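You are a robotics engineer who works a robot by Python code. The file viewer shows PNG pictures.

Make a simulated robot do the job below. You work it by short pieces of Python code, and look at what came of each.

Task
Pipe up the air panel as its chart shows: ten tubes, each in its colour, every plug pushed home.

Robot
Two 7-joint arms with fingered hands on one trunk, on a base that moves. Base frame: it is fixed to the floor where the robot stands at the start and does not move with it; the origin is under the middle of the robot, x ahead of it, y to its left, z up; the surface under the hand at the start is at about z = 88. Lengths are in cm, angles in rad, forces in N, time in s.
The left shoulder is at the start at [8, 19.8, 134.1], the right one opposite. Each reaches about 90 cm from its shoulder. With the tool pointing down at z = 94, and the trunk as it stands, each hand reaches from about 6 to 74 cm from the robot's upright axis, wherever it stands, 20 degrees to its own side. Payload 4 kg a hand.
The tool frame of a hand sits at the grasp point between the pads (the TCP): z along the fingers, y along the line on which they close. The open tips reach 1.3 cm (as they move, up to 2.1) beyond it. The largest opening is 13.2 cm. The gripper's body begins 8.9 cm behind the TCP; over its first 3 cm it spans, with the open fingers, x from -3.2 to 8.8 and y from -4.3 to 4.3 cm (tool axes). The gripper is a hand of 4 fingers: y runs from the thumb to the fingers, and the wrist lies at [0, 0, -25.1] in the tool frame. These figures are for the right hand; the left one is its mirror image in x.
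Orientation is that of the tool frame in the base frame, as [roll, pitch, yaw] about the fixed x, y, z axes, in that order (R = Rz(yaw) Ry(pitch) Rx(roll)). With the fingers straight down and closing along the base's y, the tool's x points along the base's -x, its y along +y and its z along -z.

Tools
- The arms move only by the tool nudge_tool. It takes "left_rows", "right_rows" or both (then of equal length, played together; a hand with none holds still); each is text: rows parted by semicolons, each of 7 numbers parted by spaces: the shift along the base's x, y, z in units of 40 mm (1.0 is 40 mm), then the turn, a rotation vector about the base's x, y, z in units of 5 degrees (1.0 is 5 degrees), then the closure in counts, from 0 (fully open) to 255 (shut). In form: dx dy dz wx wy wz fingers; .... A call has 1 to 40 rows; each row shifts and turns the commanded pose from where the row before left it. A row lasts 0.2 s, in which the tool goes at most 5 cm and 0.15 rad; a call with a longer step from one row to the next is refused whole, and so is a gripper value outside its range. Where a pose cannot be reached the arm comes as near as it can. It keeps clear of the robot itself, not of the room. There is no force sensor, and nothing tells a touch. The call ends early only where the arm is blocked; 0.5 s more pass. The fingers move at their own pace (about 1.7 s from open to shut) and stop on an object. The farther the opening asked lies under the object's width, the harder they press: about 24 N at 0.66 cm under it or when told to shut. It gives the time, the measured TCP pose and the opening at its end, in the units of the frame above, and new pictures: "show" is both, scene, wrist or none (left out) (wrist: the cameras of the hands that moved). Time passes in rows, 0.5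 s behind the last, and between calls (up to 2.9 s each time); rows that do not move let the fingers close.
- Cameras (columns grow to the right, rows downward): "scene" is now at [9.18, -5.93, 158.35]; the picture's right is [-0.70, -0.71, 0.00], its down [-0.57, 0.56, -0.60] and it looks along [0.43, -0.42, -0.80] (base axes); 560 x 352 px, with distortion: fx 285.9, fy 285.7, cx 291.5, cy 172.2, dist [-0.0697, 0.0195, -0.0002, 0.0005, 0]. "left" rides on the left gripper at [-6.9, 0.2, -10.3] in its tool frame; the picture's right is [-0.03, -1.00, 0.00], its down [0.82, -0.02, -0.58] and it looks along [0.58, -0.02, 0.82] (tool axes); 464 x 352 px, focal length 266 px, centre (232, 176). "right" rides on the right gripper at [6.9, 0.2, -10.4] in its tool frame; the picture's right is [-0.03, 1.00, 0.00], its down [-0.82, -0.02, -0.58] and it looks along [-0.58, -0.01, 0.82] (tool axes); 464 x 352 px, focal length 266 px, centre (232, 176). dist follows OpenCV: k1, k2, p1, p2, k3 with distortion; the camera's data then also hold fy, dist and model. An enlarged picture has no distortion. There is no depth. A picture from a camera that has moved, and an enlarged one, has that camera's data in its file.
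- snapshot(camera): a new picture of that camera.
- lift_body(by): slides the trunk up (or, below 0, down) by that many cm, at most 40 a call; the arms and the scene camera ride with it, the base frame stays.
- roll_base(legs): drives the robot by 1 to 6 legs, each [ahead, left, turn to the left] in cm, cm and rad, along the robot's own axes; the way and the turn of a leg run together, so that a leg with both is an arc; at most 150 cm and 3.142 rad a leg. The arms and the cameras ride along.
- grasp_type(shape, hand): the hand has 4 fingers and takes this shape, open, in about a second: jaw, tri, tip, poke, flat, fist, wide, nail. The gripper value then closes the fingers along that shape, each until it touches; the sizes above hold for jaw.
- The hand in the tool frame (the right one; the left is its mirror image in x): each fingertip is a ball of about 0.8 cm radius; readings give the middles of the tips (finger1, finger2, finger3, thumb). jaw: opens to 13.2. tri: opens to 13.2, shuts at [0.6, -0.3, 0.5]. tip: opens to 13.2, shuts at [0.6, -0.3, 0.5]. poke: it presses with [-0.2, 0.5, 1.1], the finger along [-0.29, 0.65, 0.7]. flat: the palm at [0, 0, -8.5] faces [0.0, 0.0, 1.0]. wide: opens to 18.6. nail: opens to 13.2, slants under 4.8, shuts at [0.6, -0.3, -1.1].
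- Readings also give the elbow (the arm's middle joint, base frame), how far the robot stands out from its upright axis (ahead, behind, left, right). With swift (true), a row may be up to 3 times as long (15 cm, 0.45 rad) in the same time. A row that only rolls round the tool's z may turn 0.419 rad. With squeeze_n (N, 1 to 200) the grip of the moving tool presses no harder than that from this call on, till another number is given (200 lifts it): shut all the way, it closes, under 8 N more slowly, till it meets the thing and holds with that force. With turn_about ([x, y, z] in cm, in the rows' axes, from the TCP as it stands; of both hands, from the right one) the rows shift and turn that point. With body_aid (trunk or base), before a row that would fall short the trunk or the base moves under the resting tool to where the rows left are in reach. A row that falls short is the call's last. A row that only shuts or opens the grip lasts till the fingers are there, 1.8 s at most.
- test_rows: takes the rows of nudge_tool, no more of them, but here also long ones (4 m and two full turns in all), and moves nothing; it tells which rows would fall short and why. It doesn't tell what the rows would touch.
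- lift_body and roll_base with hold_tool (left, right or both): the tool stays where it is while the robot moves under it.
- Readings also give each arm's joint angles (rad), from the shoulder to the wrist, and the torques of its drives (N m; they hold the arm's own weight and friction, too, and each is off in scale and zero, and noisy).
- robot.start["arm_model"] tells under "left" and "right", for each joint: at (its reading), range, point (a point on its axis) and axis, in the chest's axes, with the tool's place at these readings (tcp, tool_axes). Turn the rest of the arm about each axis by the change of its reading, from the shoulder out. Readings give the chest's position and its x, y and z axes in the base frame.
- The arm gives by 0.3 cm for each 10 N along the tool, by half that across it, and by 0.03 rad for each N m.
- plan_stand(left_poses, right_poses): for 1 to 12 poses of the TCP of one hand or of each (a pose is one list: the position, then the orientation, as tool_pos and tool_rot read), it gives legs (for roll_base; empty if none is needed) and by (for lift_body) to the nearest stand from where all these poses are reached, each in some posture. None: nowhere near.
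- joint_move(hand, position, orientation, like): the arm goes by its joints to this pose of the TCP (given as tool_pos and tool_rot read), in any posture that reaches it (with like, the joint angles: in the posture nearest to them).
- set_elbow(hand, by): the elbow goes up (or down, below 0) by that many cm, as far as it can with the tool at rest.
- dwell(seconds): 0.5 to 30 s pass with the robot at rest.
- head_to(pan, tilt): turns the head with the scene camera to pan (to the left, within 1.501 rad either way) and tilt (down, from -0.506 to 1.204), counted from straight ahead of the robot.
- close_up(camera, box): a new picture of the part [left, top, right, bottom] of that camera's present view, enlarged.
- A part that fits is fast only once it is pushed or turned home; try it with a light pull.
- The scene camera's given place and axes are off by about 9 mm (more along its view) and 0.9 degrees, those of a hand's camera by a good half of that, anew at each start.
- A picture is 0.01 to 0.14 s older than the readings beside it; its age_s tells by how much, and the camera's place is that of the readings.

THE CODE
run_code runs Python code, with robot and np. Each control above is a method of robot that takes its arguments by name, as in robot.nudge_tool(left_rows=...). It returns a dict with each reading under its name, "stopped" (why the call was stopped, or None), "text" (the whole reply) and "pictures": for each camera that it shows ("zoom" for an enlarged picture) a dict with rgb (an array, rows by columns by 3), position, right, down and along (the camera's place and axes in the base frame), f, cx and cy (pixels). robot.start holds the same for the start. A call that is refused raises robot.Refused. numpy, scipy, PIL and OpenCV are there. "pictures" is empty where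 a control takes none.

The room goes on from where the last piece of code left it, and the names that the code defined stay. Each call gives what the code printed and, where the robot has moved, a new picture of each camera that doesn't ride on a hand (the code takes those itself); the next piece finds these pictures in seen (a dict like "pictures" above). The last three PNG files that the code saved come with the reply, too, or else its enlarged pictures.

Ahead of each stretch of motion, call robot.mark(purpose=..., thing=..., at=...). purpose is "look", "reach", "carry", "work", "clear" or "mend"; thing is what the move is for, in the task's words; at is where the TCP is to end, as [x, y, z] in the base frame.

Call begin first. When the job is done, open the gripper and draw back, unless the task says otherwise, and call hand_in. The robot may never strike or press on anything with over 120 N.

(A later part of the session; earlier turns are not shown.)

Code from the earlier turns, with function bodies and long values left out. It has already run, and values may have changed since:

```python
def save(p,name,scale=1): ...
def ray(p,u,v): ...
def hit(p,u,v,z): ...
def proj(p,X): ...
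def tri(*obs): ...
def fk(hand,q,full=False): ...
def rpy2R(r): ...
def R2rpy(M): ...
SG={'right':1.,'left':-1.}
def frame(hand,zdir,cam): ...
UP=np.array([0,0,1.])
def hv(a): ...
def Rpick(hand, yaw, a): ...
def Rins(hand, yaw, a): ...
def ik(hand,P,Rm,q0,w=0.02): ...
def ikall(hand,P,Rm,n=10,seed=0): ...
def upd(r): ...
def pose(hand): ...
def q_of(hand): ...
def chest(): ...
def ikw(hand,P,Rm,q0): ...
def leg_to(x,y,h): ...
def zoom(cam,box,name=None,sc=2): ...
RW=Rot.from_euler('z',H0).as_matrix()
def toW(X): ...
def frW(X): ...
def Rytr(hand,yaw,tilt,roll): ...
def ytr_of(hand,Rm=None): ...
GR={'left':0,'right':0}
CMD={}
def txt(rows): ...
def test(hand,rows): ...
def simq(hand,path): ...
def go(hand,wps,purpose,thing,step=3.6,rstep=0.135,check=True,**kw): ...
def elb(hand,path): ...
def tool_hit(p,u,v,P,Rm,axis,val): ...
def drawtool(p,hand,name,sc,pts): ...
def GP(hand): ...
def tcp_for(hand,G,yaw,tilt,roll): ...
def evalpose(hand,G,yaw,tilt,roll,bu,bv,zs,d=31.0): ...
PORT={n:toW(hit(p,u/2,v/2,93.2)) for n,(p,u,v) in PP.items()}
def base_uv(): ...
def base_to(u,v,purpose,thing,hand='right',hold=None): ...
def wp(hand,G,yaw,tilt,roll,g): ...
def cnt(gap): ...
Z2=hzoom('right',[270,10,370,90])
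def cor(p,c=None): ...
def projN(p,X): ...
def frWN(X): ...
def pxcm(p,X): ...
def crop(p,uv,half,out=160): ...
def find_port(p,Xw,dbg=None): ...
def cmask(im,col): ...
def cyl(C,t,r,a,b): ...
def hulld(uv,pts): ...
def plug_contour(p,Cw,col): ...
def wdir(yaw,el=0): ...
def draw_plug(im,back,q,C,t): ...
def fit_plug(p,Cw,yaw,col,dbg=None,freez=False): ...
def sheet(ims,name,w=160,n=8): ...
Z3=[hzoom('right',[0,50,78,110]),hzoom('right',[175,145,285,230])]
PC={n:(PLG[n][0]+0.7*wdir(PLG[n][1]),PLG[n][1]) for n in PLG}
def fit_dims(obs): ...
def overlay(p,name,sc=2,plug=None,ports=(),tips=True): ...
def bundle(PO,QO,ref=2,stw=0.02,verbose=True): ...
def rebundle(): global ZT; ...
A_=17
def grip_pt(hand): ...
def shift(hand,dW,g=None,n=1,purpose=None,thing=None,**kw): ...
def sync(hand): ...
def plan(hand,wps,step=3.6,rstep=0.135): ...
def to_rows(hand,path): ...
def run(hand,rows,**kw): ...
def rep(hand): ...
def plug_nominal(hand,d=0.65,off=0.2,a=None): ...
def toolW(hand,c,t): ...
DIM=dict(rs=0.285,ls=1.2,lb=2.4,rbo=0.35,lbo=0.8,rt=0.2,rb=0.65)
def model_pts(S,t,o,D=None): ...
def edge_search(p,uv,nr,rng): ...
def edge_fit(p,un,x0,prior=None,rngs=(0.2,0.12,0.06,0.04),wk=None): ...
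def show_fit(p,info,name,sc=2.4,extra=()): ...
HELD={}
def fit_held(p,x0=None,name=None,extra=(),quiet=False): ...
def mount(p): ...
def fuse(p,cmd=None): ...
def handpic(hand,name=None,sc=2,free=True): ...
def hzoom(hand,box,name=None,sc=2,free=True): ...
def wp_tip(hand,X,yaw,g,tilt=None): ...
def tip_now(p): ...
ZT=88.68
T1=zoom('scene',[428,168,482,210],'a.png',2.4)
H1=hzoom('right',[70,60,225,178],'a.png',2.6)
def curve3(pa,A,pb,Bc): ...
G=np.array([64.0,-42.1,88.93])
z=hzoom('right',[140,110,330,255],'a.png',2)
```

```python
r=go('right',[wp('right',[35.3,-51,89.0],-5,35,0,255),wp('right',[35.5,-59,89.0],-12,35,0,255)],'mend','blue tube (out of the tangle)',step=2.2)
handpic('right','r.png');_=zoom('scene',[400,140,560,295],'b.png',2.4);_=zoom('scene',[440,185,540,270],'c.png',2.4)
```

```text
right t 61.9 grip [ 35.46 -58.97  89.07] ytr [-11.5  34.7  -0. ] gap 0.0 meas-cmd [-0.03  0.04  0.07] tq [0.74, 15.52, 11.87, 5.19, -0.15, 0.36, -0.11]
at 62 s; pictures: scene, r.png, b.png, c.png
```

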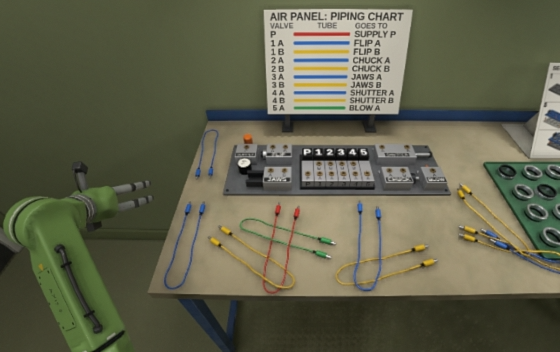

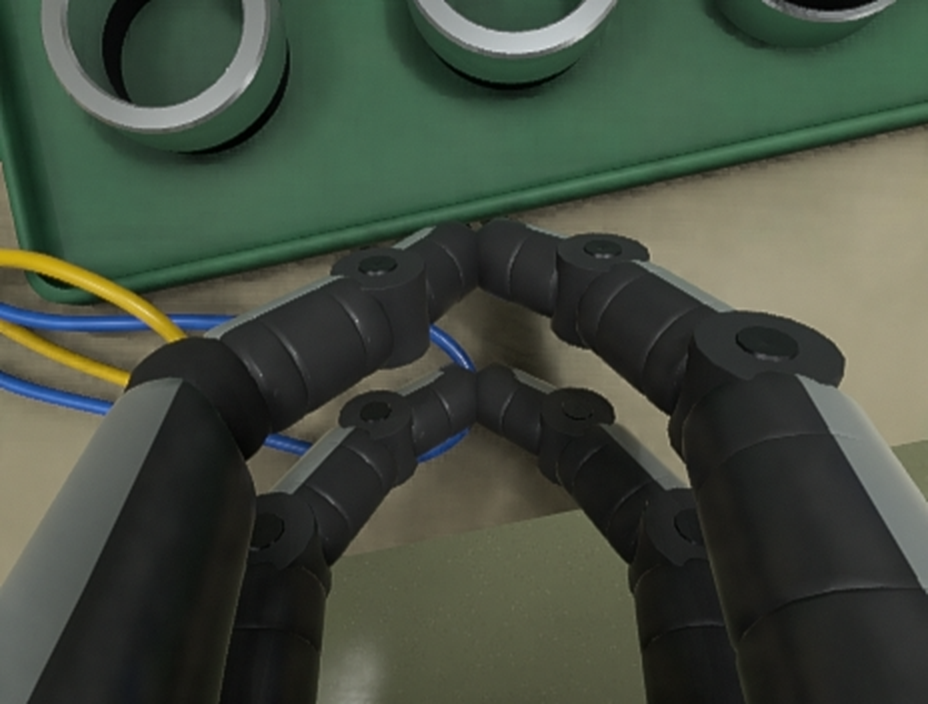

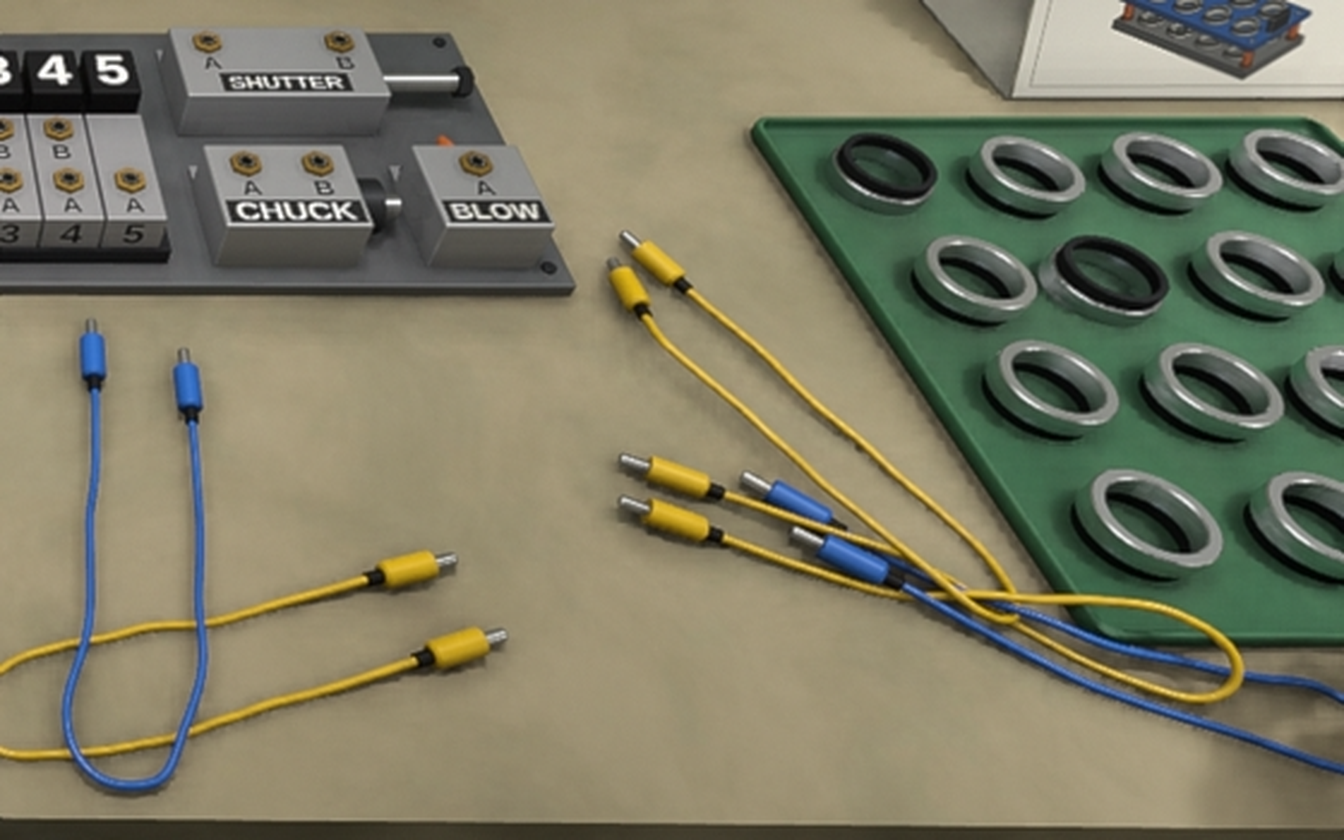

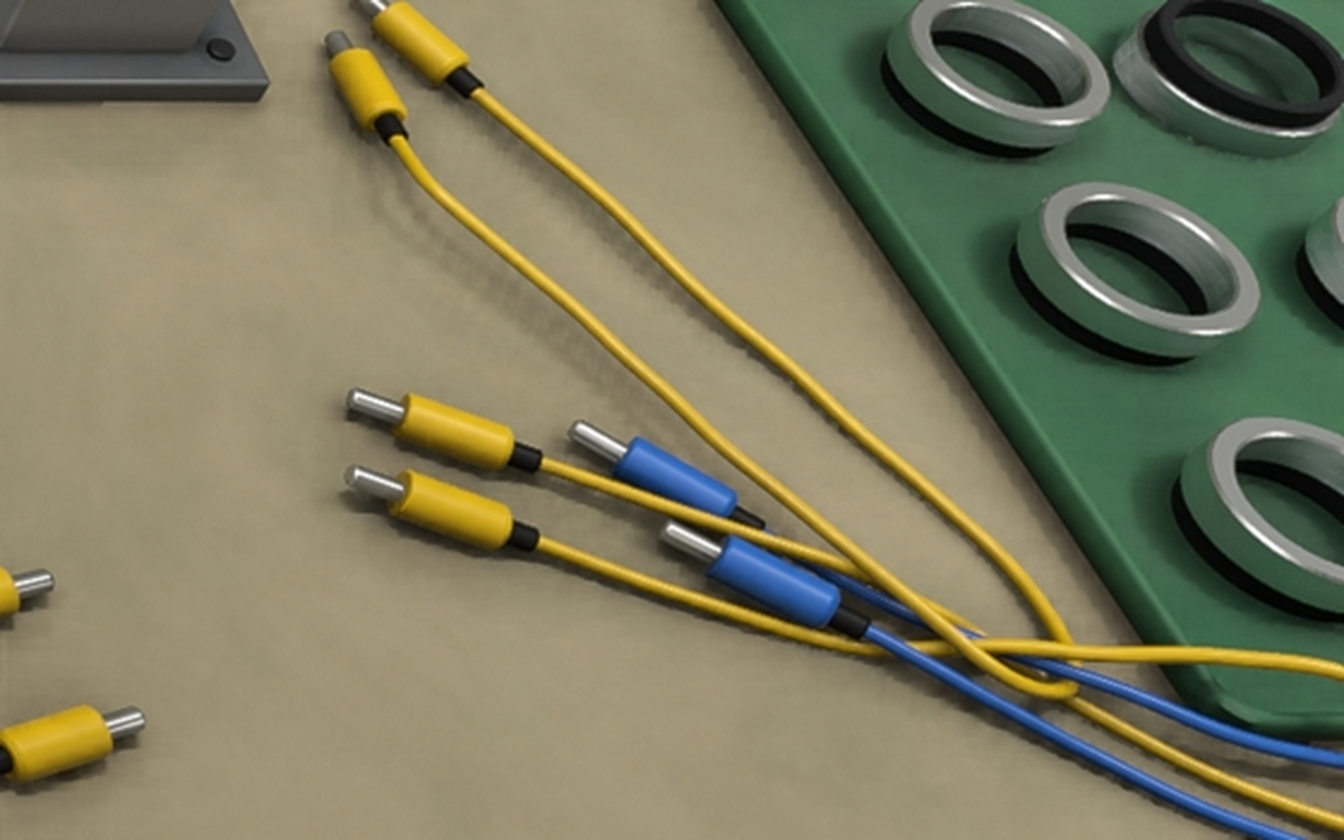

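```python
zq=zoom('scene',[450,175,490,205])
def colour_blob(p,Cw,col):
    c=plug_contour(p,Cw,col);return c[4]
o=fit_plug(zq,np.array([60,-35.5,89.0]),5,'y');print(o)
Cy,ywy=o[0],o[1]
r=go('right',[wp('right',[35.5,-59,89.3],-12,35,0,cnt(1.6)),wp('right',[37,-57,95],-10,40,0,cnt(2.2)),wp('right',[50,-40,97],ywy,52,0,cnt(2.2)),wp('right',Cy-3*wdir(ywy)+[0,0,4.2],ywy,60,0,cnt(2.2))],'reach','yellow tube plug')
r=base_to(1,2,'reach','stand for SHUTTER B',hold='right');sync('right');sync('left');rep('right');print(toW(r['right_elbow']))
def box_at(hand,Xw,half):
    p=handpic(hand);q=cor(p);X=frW(Xw);uv=projN(q,X)[0];k=pxcm(q,X);h=max(30,half*k)
    c=np.clip(uv,[h*464/352,h],[464-h*464/352,352-h]);return [c[0]-h*464/352,c[1]-h,c[0]+h*464/352,c[1]+h]
z=hzoom('right',box_at('right',Cy,3.2),'a.png',2.4)
_=zoom('scene',[400,140,560,295],'b.png',2)
```

```text
(array([ 60.86, -36.22,  89.  ]), np.float64(2.0706206211757006), np.float64(-0.03282201544401087), np.float64(0.014357691636261317))
right t 65.3 grip [ 57.8  -36.12  93.26] ytr [ 2.4 59.8  0. ] gap 2.23 meas-cmd [-0.05  0.21  0.06] tq [-0.04, 12.77, 12.85, 6.69, 0.68, 0.87, -0.02]
base [  0.86   1.76 125.23] [5.71, -22.09, -0.425]
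right t 68.4 grip [ 57.8  -36.31  93.2 ] ytr [ 2.3 59.8  0.1] gap 2.23 meas-cmd [0. 0. 0.] tq [-0.23, 8.37, 12.29, 7.05, 0.48, 0.91, 0.0]
[ 11.94 -20.36  99.63]
at 68 s; pictures: scene, a.png, b.png
```

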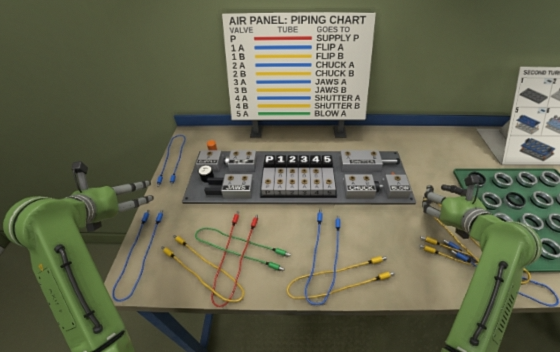

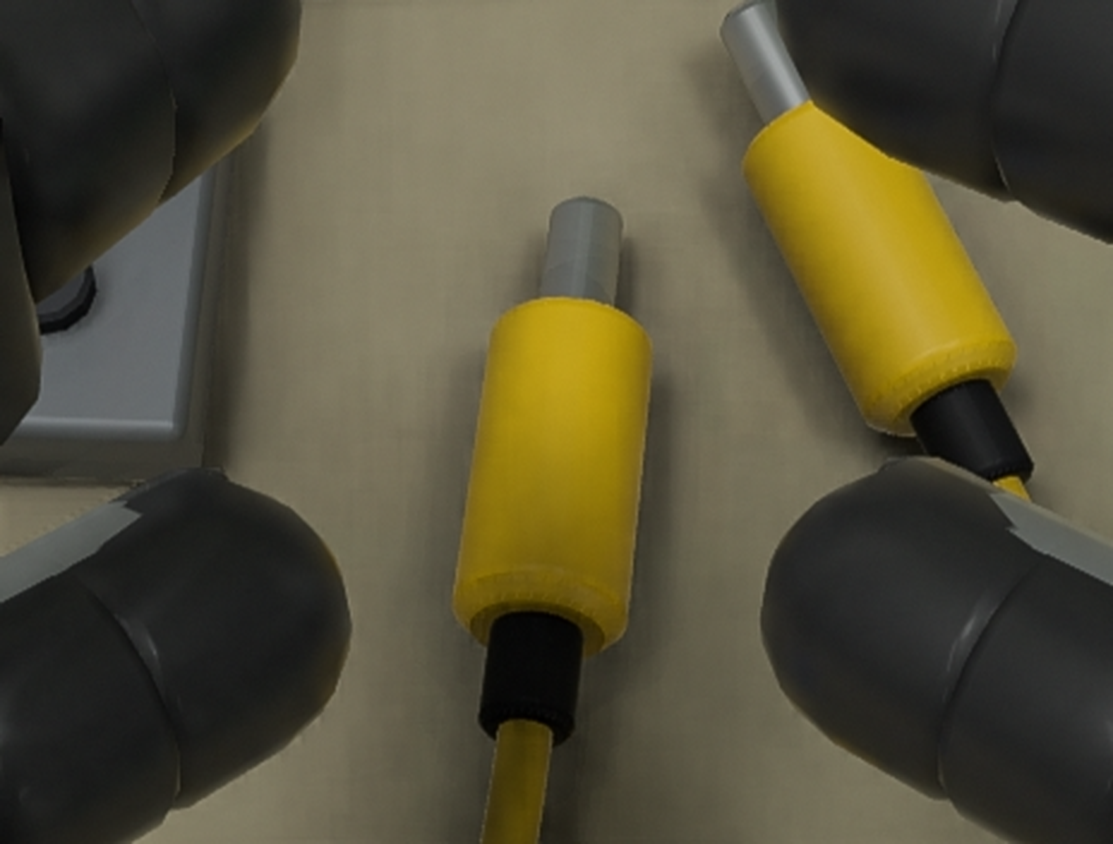

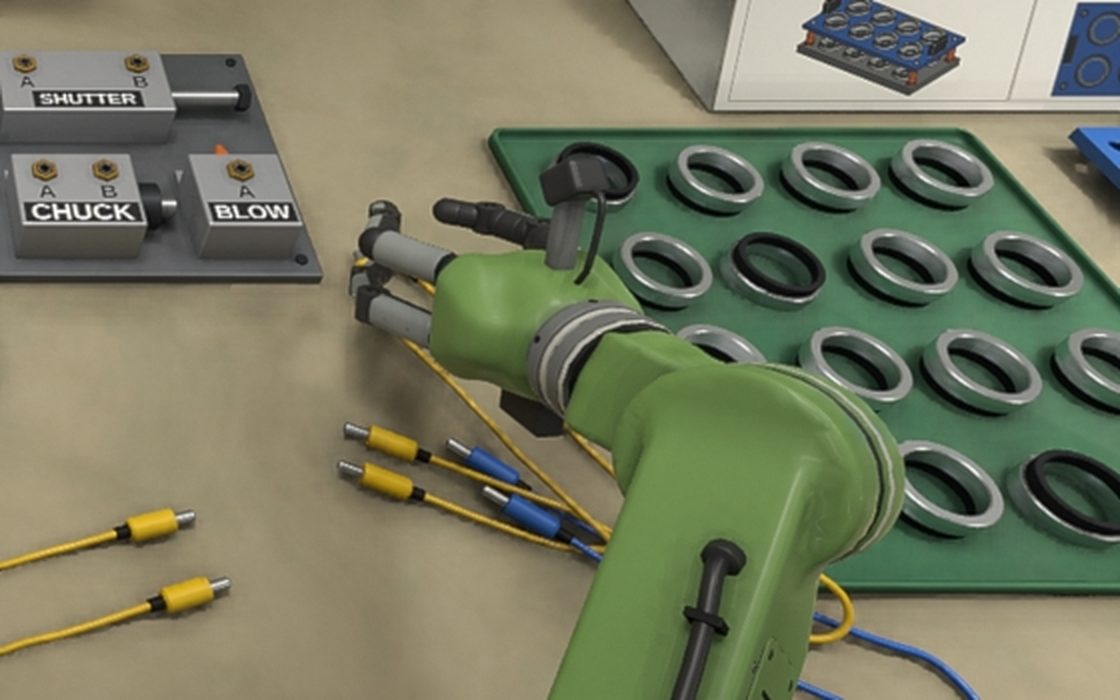

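```python
def fit_free(p,C0,yw0,col,name=None,pitches=(0,-12,-25,12),flat=False):
    o=fit_plug(p,np.array(C0,float),yw0,col)
    if o is not None: C0,yw0=o[0],o[1]
    best=None
    for pt_ in pitches:
        def un(x): return frW(x[:3]),RW@wdir(x[3]*30,x[4]*30),DIM
        x,info=edge_fit(p,un,np.r_[C0+1.25*wdir(yw0,pt_),yw0/30,pt_/30],prior=(lambda x:np.array([(x[2]-ZT)/0.01,x[4]*30/0.3])) if flat else None)
        sc=(info['w']/(1+(info['res']/np.maximum(info['w'],0.05)/1.5)**2)).sum()
        if best is None or sc>best[0]: best=(sc,x,info)
    sc,x,info=best;print('shoulder',x[:3],'yaw %.1f pitch %.1f score %.0f/%d'%(x[3]*30,x[4]*30,sc,len(info['w'])))
    if name: show_fit(p,info,name)
    return x[:3],x[3]*30,x[4]*30
Sg,yw,pt_=fit_free(z,Cy,ywy,'y','a.png')
print('tip',Sg+1.3*wdir(yw,pt_),'grip',Sg-1.9*wdir(yw,pt_))
print(toW(tri((cor(z),*projN(cor(z),frW(Sg-1.25*wdir(yw,pt_)))[0]),(cor(zq),*projN(cor(zq),frW(Cy))[0]))[0]),Sg-1.25*wdir(yw,pt_))
```

```text
shoulder [ 61.88 -36.32  88.32] yaw -4.4 pitch -7.7 score 60/70
tip [ 63.16 -36.42  88.14] grip [ 60.   -36.17  88.57]
[ 60.55 -36.15  89.12] [ 60.64 -36.22  88.48]
at 68 s; pictures: a.png
```

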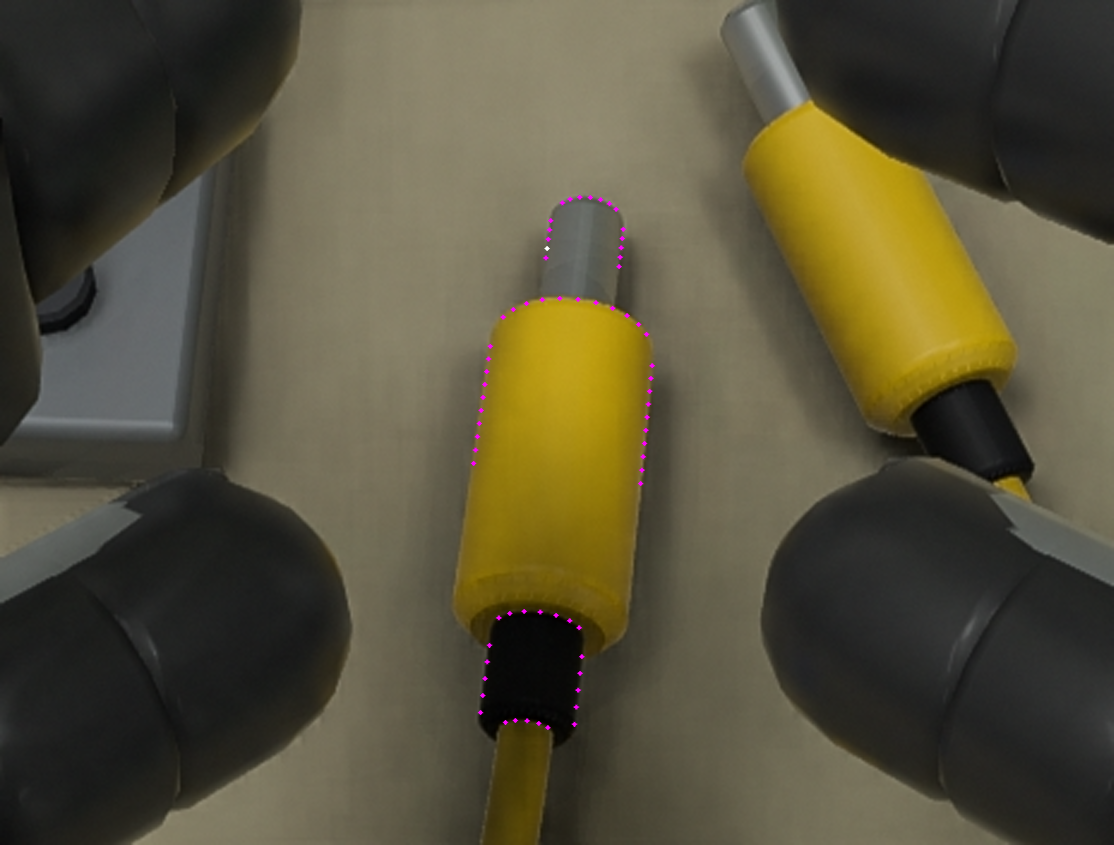

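```python
ZT=88.75;scs=[]
for p,n in [(Z2,'yR1'),(Z2,'yR2'),(Z3[1],'yR2')]:
    C0,y0=fit_plug(p,np.r_[PC[n][0][:2],ZT],PC[n][1],'y')[:2];S0=C0+1.25*wdir(y0)
    x,info=edge_fit(p,lambda x:(frW([x[0],x[1],ZT]),RW@wdir(x[3]*30),{k:v*x[2] for k,v in DIM.items()}),np.r_[S0[:2],1,y0/30],rngs=(0.1,0.06,0.04));scs.append(x[2])
print(scs);DIM={k:v*np.mean(scs) for k,v in DIM.items()}
Sg,yw,pt_=fit_free(z,Cy,ywy,'y')
x,info=edge_fit(z,lambda x:(frW([x[0],x[1],ZT]),RW@wdir(x[2]*30,x[3]*30),DIM),[Sg[0],Sg[1],yw/30,-0.4]);print(x*[1,1,30,30],np.median(np.abs(info['res'])))
```

```text
[np.float64(0.9890787465993669), np.float64(0.9892043654546399), np.float64(0.9900579841099388)]
shoulder [ 61.79 -36.32  88.5 ] yaw -4.4 pitch -7.7 score 61/70
[ 61.66 -36.32  -4.33  -9.08] 0.4815569572737843
at 68 s; pictures: none, as the robot has not moved
```

```python
SHUT=cnt(0.8);OPEN=cnt(2.1)
Sg=np.array([x[0],x[1],ZT]);yw,pt_=x[2]*30,x[3]*30
G=Sg-1.9*wdir(yw,pt_);tl=90-A_+pt_
r=go('right',[wp('right',G-0.4*wdir(yw)+[0,0,1.3],yw,tl,0,OPEN),wp('right',G,yw,tl,0,OPEN)],'reach','yellow tube plug',step=1.3)
def held_pic(hand,name=None,free=True,**kw):
    z=hzoom(hand,[178,128,300,226] if hand=='right' else [178,128,300,226],free=free)
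    fit_held(z,HELD[hand]['x'] if hand in HELD else None,name,**kw);return z
HELD.pop('right');z=held_pic('right','a.png');print(G)
```

```text
right t 70.7 grip [ 59.76 -36.28  89.07] ytr [-4.4 63.8 -0.1] gap 2.23 meas-cmd [-0.02 -0.1   0.02] tq [-0.75, 8.96, 11.16, 6.36, 0.36, 0.91, 0.04]
held: d 2.01 off 0.07 y -0.11 a 17.7 b -0.1 score 59/70 tip [-0.86 -0.12  3.68]
[ 59.78 -36.18  89.05]
at 71 s; pictures: scene, a.png
```

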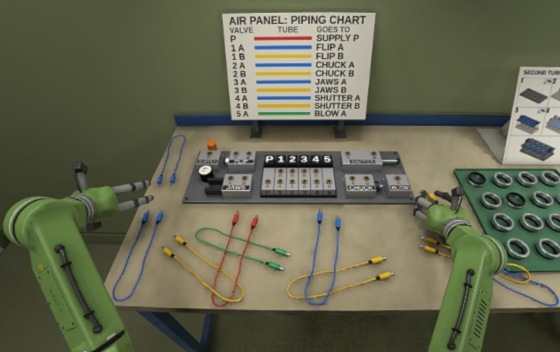

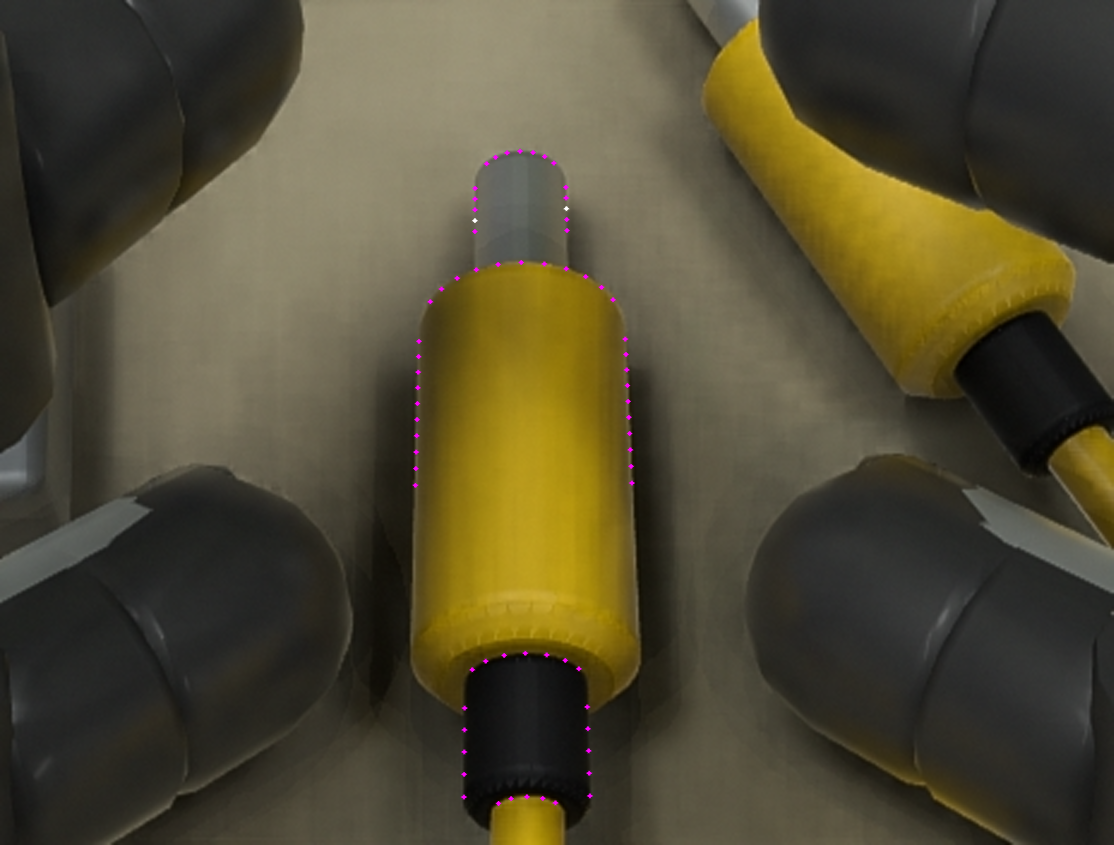

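```python
def close_on(hand,thing,d=1.88,zmin=88.82,sq=4):
    x=HELD[hand]['x'];P,Rm=CMD[hand];t=HELD[hand]['t'];a=np.radians(x[3]*30);n=np.array([np.cos(a)*SG[hand],0,-np.sin(a)])
    dv=Rm@((x[0]-d)*t-x[1]*n+np.array([0,x[2],0]));gz=(P+Rm@GP(hand))[2];dv[2]=max(dv[2],min(0,zmin-gz))
    robot.mark(purpose='reach',thing=thing,at=[round(float(v),1) for v in P+dv])
    rows=([np.r_[dv/4,0,0,0,GR[hand]]] if np.linalg.norm(dv)>0.08 else [])+[np.r_[0,0,0,0,0,0,SHUT]]
    r=run(hand,rows,squeeze_n=sq);rep(hand);print(r[hand+'_fingertips']);return r
r=close_on('right','yellow tube plug')
z=held_pic('right')
r=go('right',[wp('right',G+[0,0,2],yw,tl,0,SHUT),wp('right',[55,-39,104],-8,75,0,SHUT),wp('right',[47,-43,119],-20,92,0,SHUT)],'carry','yellow tube (out of the knot)',step=2.6)
z=held_pic('right','a.png');print(r['right_fingertips']);_=zoom('scene',[380,110,560,310],'b.png',2.4)
```

```text
right t 71.9 grip [ 59.97 -36.13  88.86] ytr [-4.4 63.8 -0.1] gap 0.81 meas-cmd [ 0.06 -0.06 -0.09] tq [-0.15, 8.36, 11.54, 7.23, 0.43, 0.83, -0.02]
[[1.85, 1.06, 0.41], [-1.77, 1.37, 0.47], [-1.82, -1.32, 0.71], [1.85, -1.26, 0.53]]
held: d 1.92 off 0.07 y -0.00 a 19.4 b -0.3 score 56/70 tip [-0.8  -0.02  3.57]
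STOPPED: stopped in row 11 (right hand): the arm was blocked; the commanded pose is now the measured one
right t 74.8 grip [ 53.78 -39.85 107.03] ytr [-9.6 77.7  0.4] gap 0.71 meas-cmd [0. 0. 0.] tq [-1.1, 2.43, 11.84, 6.31, 0.57, 1.04, -0.06]
held: d 1.82 off 0.04 y -0.00 a 24.9 b 0.4 score 60/70 tip [-0.52  0.02  3.35]
[[1.85, 1.06, 0.41], [-1.81, 1.3, 0.59], [-1.78, -1.19, 0.5], [1.85, -1.26, 0.53]]
at 76 s; pictures: scene, a.png, b.png
```

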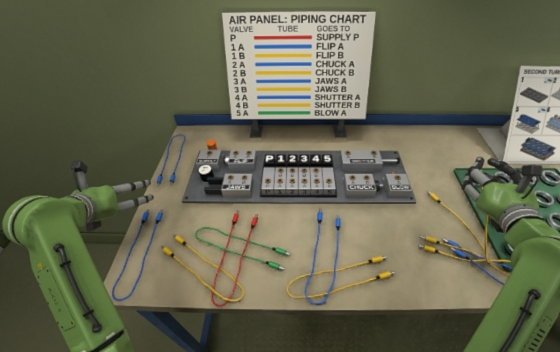

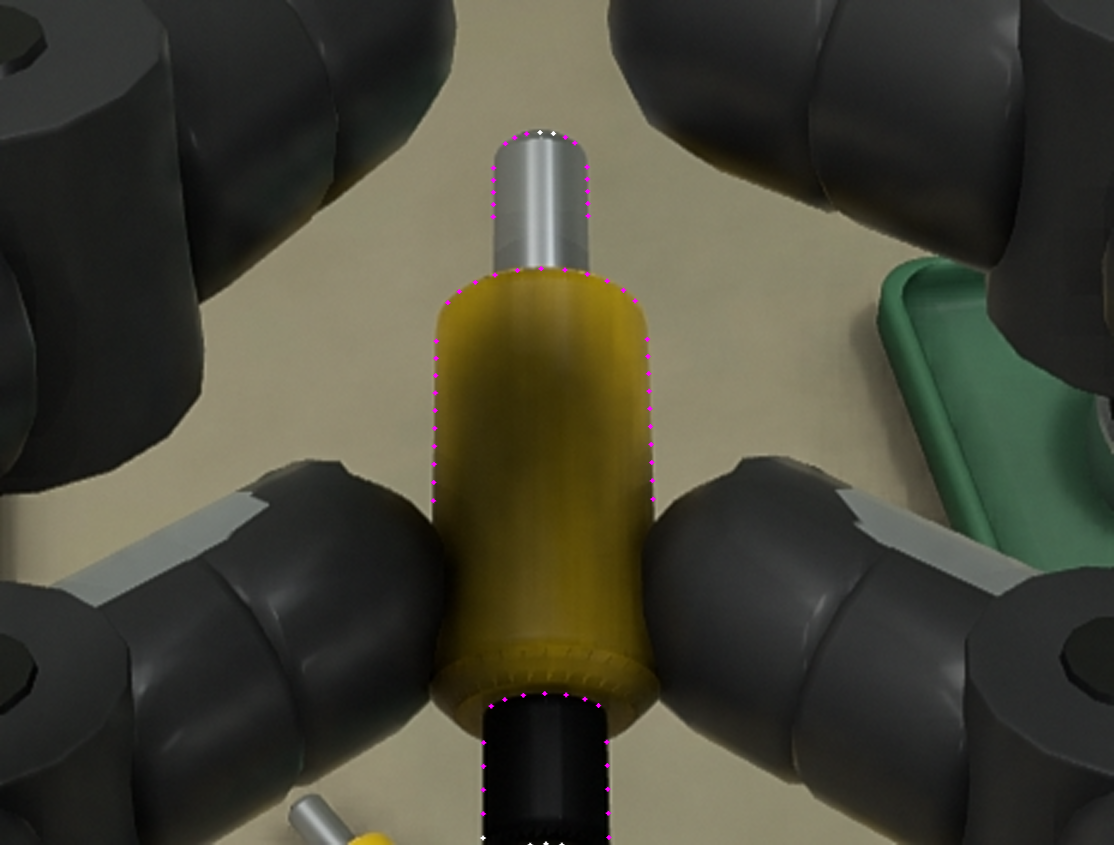

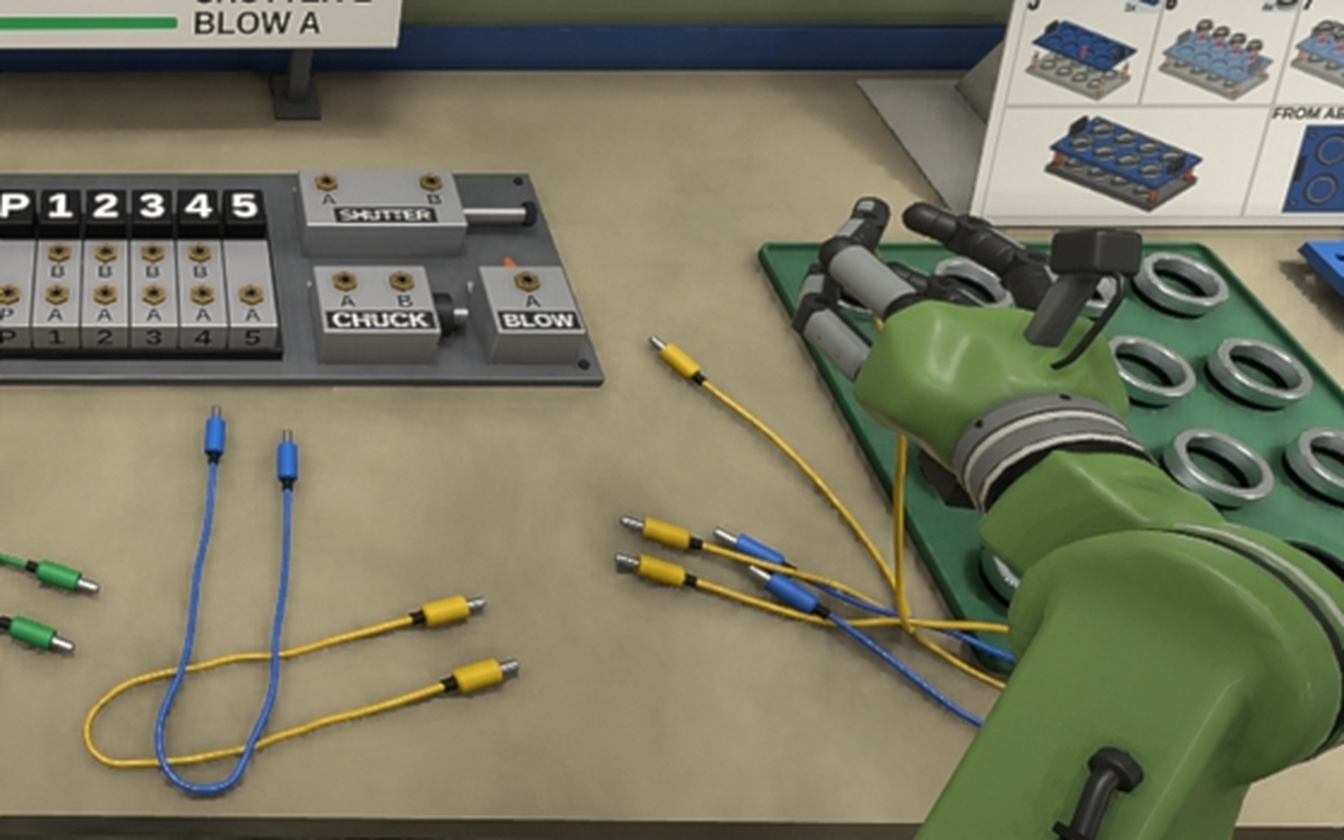

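```python
print(r['text'])
c,A=chest();P_,R_,pts=fk('right',q_of('right'),True);print([toW(c+A@p).round(1).tolist() for p in pts],base_uv())
```

```text
t: 74.8
left_tool_pos: [72.32, -6.16, 100.04]
left_tool_rot: [3.137, 0.871, 2.915]
left_finger_gap: 13.19
left_shape: tip
left_fingertips: [[-1.73, 7.39, 0.56], [1.8, 7.37, 0.44], [1.79, -7.33, 0.53], [-1.8, -7.44, 0.55]]
left_joint angles: [0.595, -0.52, 1.3, 1.428, 0.803, -1.656, 1.747]
left_joint torques: [0.3, 8.02, 10.54, 5.42, 0.56, 0.82, 0.01]
left_elbow: [27.64, -6.62, 100.97]
right_tool_pos: [37.17, -81.85, 108.9]
right_tool_rot: [3.113, -1.356, -0.558]
right_finger_gap: 0.71
right_shape: tip
right_fingertips: [[1.85, 1.06, 0.41], [-1.81, 1.3, 0.59], [-1.78, -1.19, 0.5], [1.85, -1.26, 0.53]]
right_joint angles: [0.709, -0.731, 1.246, 1.669, 0.97, -1.141, 1.337]
right_joint torques: [-1.1, 2.43, 11.84, 6.31, 0.57, 1.04, -0.06]
right_elbow: [5.35, -43.69, 99.71]
right joints allow a turn about the tool's z of: [0.0, -4.538]
trunk travel left (down, up): [-65.9, 18.1]
robot x, y, heading: [5.72, -22.09, -0.425]
stands out: [58.3, 27.5, 50.6, 46.3]
chest position: [5.94, -22.29, 125.04]
chest axes: [[0.9119, -0.4104, -0.0013], [0.4104, 0.9119, 0.0], [0.0011, -0.0005, 1.0]]
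head pan, tilt: [0.0, 0.798]
stopped in row 11 (right hand): the arm was blocked; the commanded pose is now the measured one
[[8.5, -17.8, 135.1], [8.5, -17.8, 125.1], [0.1, -10.5, 112.6], [8.7, -18.0, 99.7], [16.3, -24.5, 102.4], [29.2, -35.6, 114.4], [35.9, -36.7, 112.9]] [  0.87   1.82 125.04]
at 76 s; pictures: none, as the robot has not moved
```

```python
def safety(hand,path):
    """wrist distance from the shoulder and elbow place along a path, for the usual elbow bend"""
    c,A=chest();out=[]
    for p,Rm,g in path:
        w=A.T@(p-25.1*Rm[:,2]-c)-np.array([7.7,-19.75*SG[hand],0]);hz=np.hypot(*w[:2]);D=np.linalg.norm(w);d=max(29.5,min(33.9,D-30))
        an=np.arctan2(-w[2],hz)+np.arccos(np.clip((d*d+D*D-30.7**2)/(2*d*D),-1,1));e=d*np.r_[np.cos(an)*w[:2]/hz,-np.sin(an)]
        f=(w-e)/30.7;out.append([D,d*np.cos(an),7.7+e[0],19.75-SG[hand]*e[1],c[2]+e[2],np.degrees(np.arccos(np.clip(f@(A.T@Rm[:,2]),-1,1)))])
    return np.array(out)
def go(hand,wps,purpose,thing,step=3.6,rstep=0.135,check=True,force=False,**kw):
    path=plan(hand,wps,step,rstep);rows=to_rows(hand,path);s_=safety(hand,path)
    bad=(s_[:,1]<2.5)|((np.hypot(s_[:,2],s_[:,3])<22.3)&(s_[:,2]<17))
    if (bad.any() or s_[:,0].max()>63.5 or s_[:,5].max()>116) and not force: print('UNSAFE D,out,ex,ey,ez,bend\n',s_[::max(1,len(s_)//10)].round(0));return None
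    if check:
        t=test(hand,rows)
        if not t.startswith('every row is in reach'): print('TEST:',t);return None
    robot.mark(purpose=purpose,thing=thing,at=[round(float(x),1) for x in path[-1][0]])
    r=run(hand,rows,**kw);rep(hand);return r
w=[wp('right',[54,-43,113],5,82,25,SHUT),wp('right',[49,-45,124],18,90,75,SHUT),wp('right',[46,-45,133],24,92,110,SHUT)]
print(safety('right',plan('right',w)).round(0))
r=go('right',w,'carry','yellow tube (out of the knot)',force=True)
z=held_pic('right','a.png');_=zoom('scene',[380,110,560,310],'b.png',2.4)
```

```text
[[ 30.   4.  11.  22.  96.  59.]
 [ 31.   6.  12.  24.  96.  63.]
 [ 32.   8.  13.  25.  97.  67.]
 [ 33.   9.  14.  27.  97.  70.]
 [ 34.  11.  14.  28.  98.  73.]
 [ 35.  12.  15.  29.  98.  75.]
 [ 35.  13.  15.  30.  99.  77.]
 [ 36.  14.  15.  31.  99.  78.]
 [ 36.  14.  15.  32.  99.  80.]
 [ 36.  15.  15.  33. 100.  82.]
 [ 36.  16.  15.  34. 100.  83.]
 [ 37.  17.  15.  35. 101.  85.]
 [ 37.  18.  15.  36. 101.  86.]
 [ 37.  19.  15.  37. 102.  87.]
 [ 38.  20.  15.  38. 103.  88.]
 [ 38.  21.  15.  39. 104.  89.]
 [ 39.  22.  15.  40. 105.  90.]
 [ 39.  22.  15.  40. 105.  90.]]
right t 81.1 grip [ 46.11 -44.85 132.83] ytr [ 24.   91.9 109.9] gap 0.8 meas-cmd [ 0.11  0.15 -0.17] tq [0.14, 13.72, 10.66, 3.7, 0.59, 0.93, 0.03]
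held: d 1.82 off 0.06 y 0.01 a 24.8 b 4.8 score 47/70 tip [-0.55  0.27  3.35]
at 86 s; pictures: scene, a.png, b.png
```

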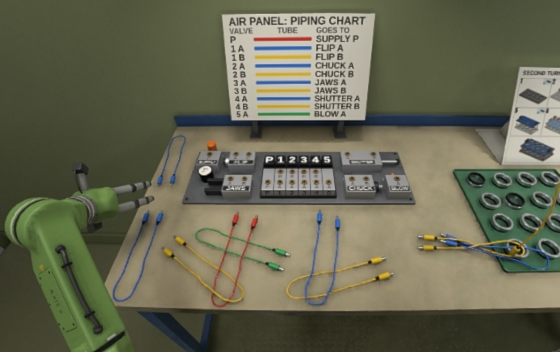

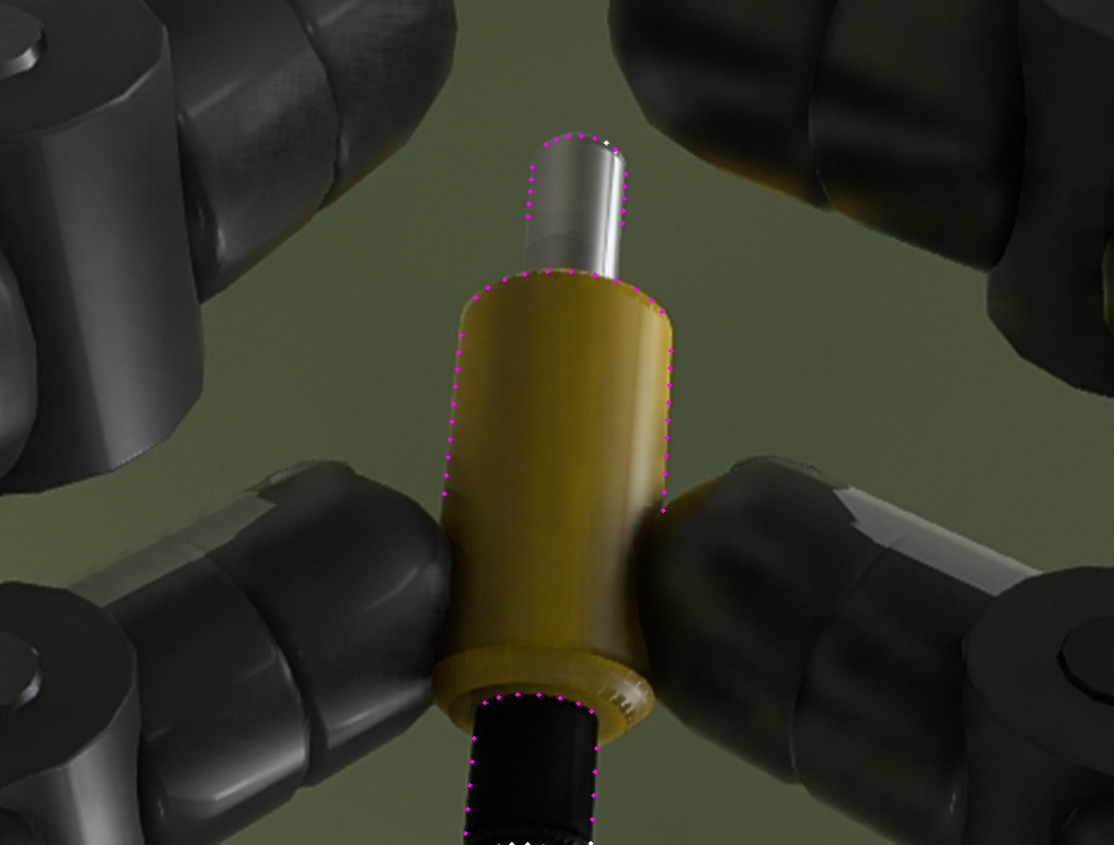

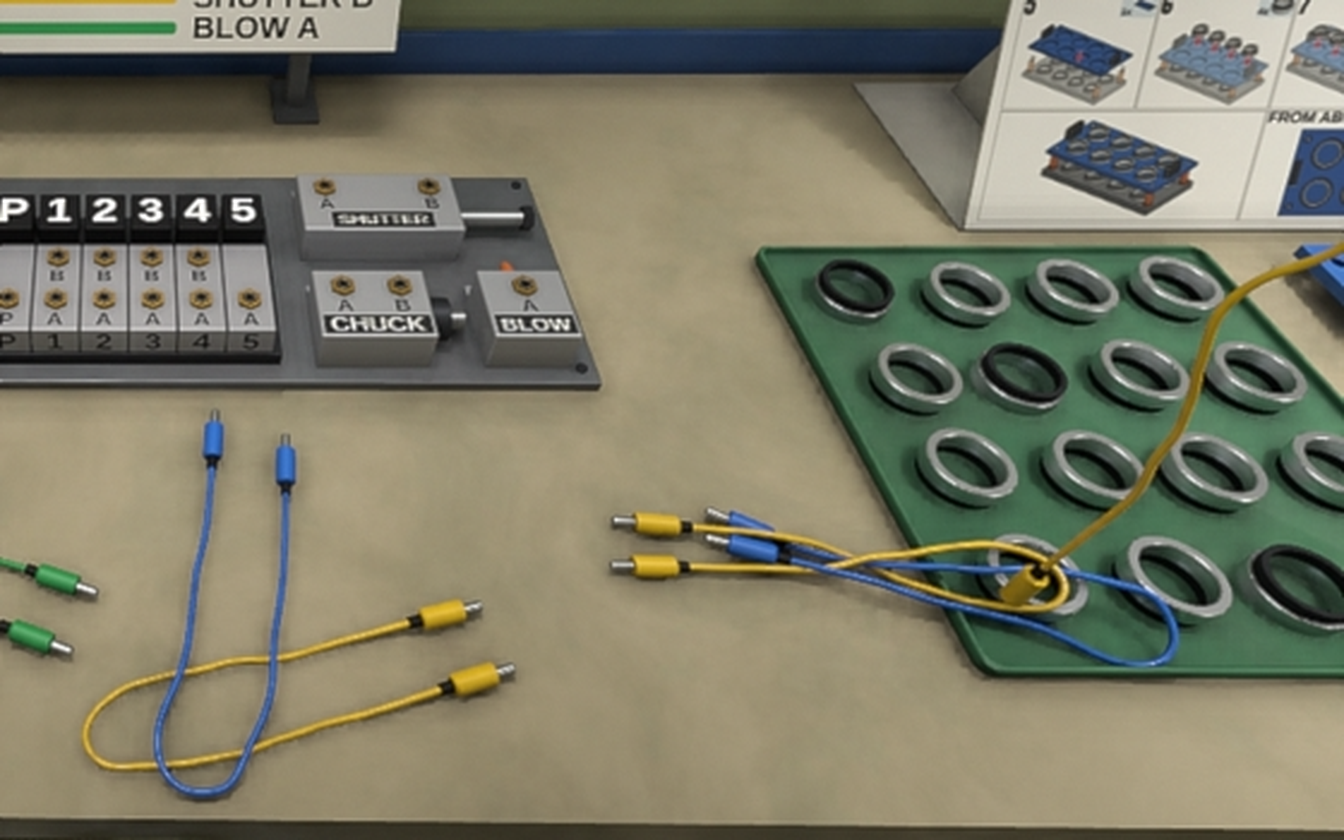

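```python
zs=_;q=cor(zs);g=grip_pt('right')
for nm,(u,v) in dict(boot=(1040,570),front=(1012,598),mid=(1185,410),top=(1235,290)).items():
    o,d=ray(q,u/2.4,v/2.4);print(nm,[toW(o+d*(zz-o[2])/d[2]).round(1).tolist() for zz in (92,96,100,106,112,118)])
print(g)
_=zoom('scene',[495,230,535,262],'a.png',2)
```

```text
boot [[44.7, -52.7, 92.0], [42.5, -49.2, 96.0], [40.3, -45.6, 100.0], [37.1, -40.3, 106.0], [33.8, -34.9, 112.0], [30.6, -29.6, 118.0]]
front [[43.0, -50.2, 92.0], [40.9, -46.8, 96.0], [38.9, -43.4, 100.0], [35.8, -38.3, 106.0], [32.7, -33.2, 112.0], [29.6, -28.1, 118.0]]
mid [[55.9, -68.5, 92.0], [53.0, -63.9, 96.0], [50.1, -59.3, 100.0], [45.7, -52.3, 106.0], [41.3, -45.4, 112.0], [36.9, -38.5, 118.0]]
top [[66.3, -78.8, 92.0], [62.7, -73.5, 96.0], [59.1, -68.3, 100.0], [53.7, -60.3, 106.0], [48.2, -52.4, 112.0], [42.8, -44.4, 118.0]]
[ 46.11 -44.85 132.83]
at 89 s; pictures: a.png
```

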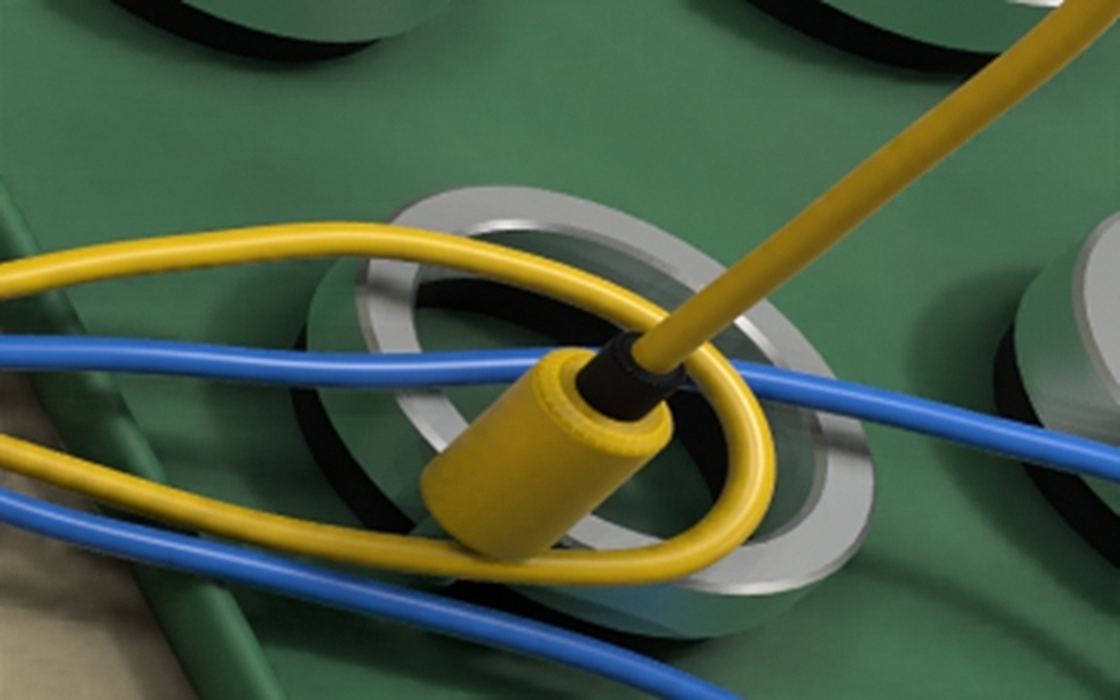

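```python
w=[wp('right',[50,-42,135],22,92,110,SHUT),wp('right',[68,-37.5,134],12,90,112,SHUT),wp('right',[74,-37,130],10,85,115,SHUT),wp('right',[73.5,-37,126.5],10,80,118,SHUT),wp('right',[66,-37,119],8,70,125,SHUT),wp('right',[63,-36,113],5,58,135,SHUT)]
r=go('right',w,'carry','yellow tube (free plug laid beside the panel)',step=2.2)
z=hzoom('right',[178,128,300,226]);_=zoom('scene',[330,60,560,290],'b.png',2.4);fit_held(z,HELD['right']['x'])
```

```text
right t 98.6 grip [ 63.   -35.88 112.89] ytr [  4.9  58.2 135.1] gap 0.71 meas-cmd [ 0.01  0.12 -0.12] tq [-0.82, 12.55, 11.11, 5.58, 0.39, 0.7, 0.02]
held: d 1.94 off 0.15 y 0.01 a 12.4 b 4.0 score 52/70 tip [-1.25  0.24  3.68]
at 100 s; pictures: scene, b.png
```

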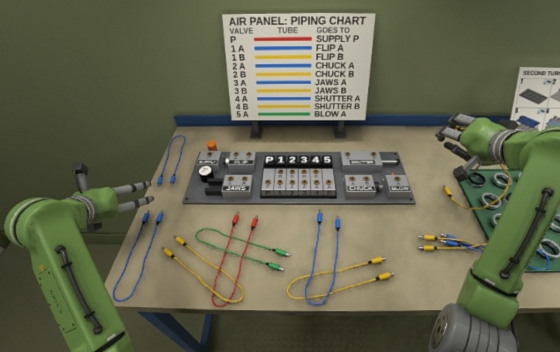

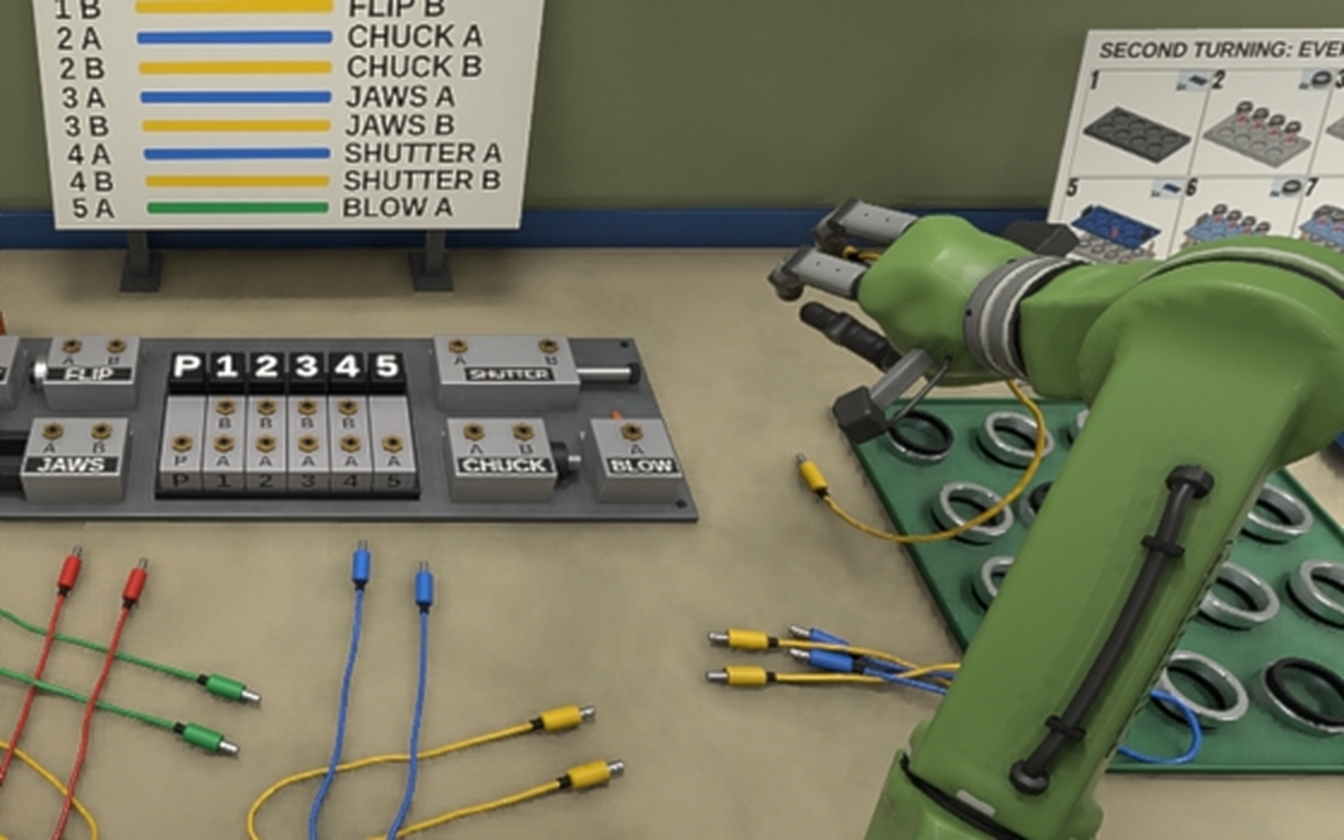

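```python
X=PORT['SB']
w=[wp('right',[69,-29,106],-2,36,160,SHUT),wp_tip('right',X+[0,0,3.5],-8,SHUT,16),wp_tip('right',X+[0,0,0.9],-8,SHUT,16)]
r=go('right',w,'carry','yellow tube plug to SHUTTER B',step=2.6)
z=hzoom('right',[172,115,306,235]);zs=zoom('scene',[330,60,560,290],'b.png',2.0)
inf=fit_held(z,HELD['right']['x'],'a.png',extra=[(frWN(cyl(X,UP,0.31,0,0)[:48]),(0,255,0))]);print(tip_now(z),X)
```

```text
right t 103.3 grip [ 76.75 -23.96  97.16] ytr [ -8.2  15.8 180.1] gap 0.71 meas-cmd [ 0.15  0.09 -0.1 ] tq [0.43, 21.7, 13.1, 5.95, -0.1, 0.23, -0.07]
held: d 1.95 off 0.17 y 0.01 a 13.6 b 3.1 score 62/70 tip [-1.2   0.18  3.69]
(array([ 77.  , -23.87,  94.  ]), array([ 0.05,  0.05, -1.  ])) [ 76.98 -23.86  93.15]
at 104 s; pictures: scene, b.png, a.png
```

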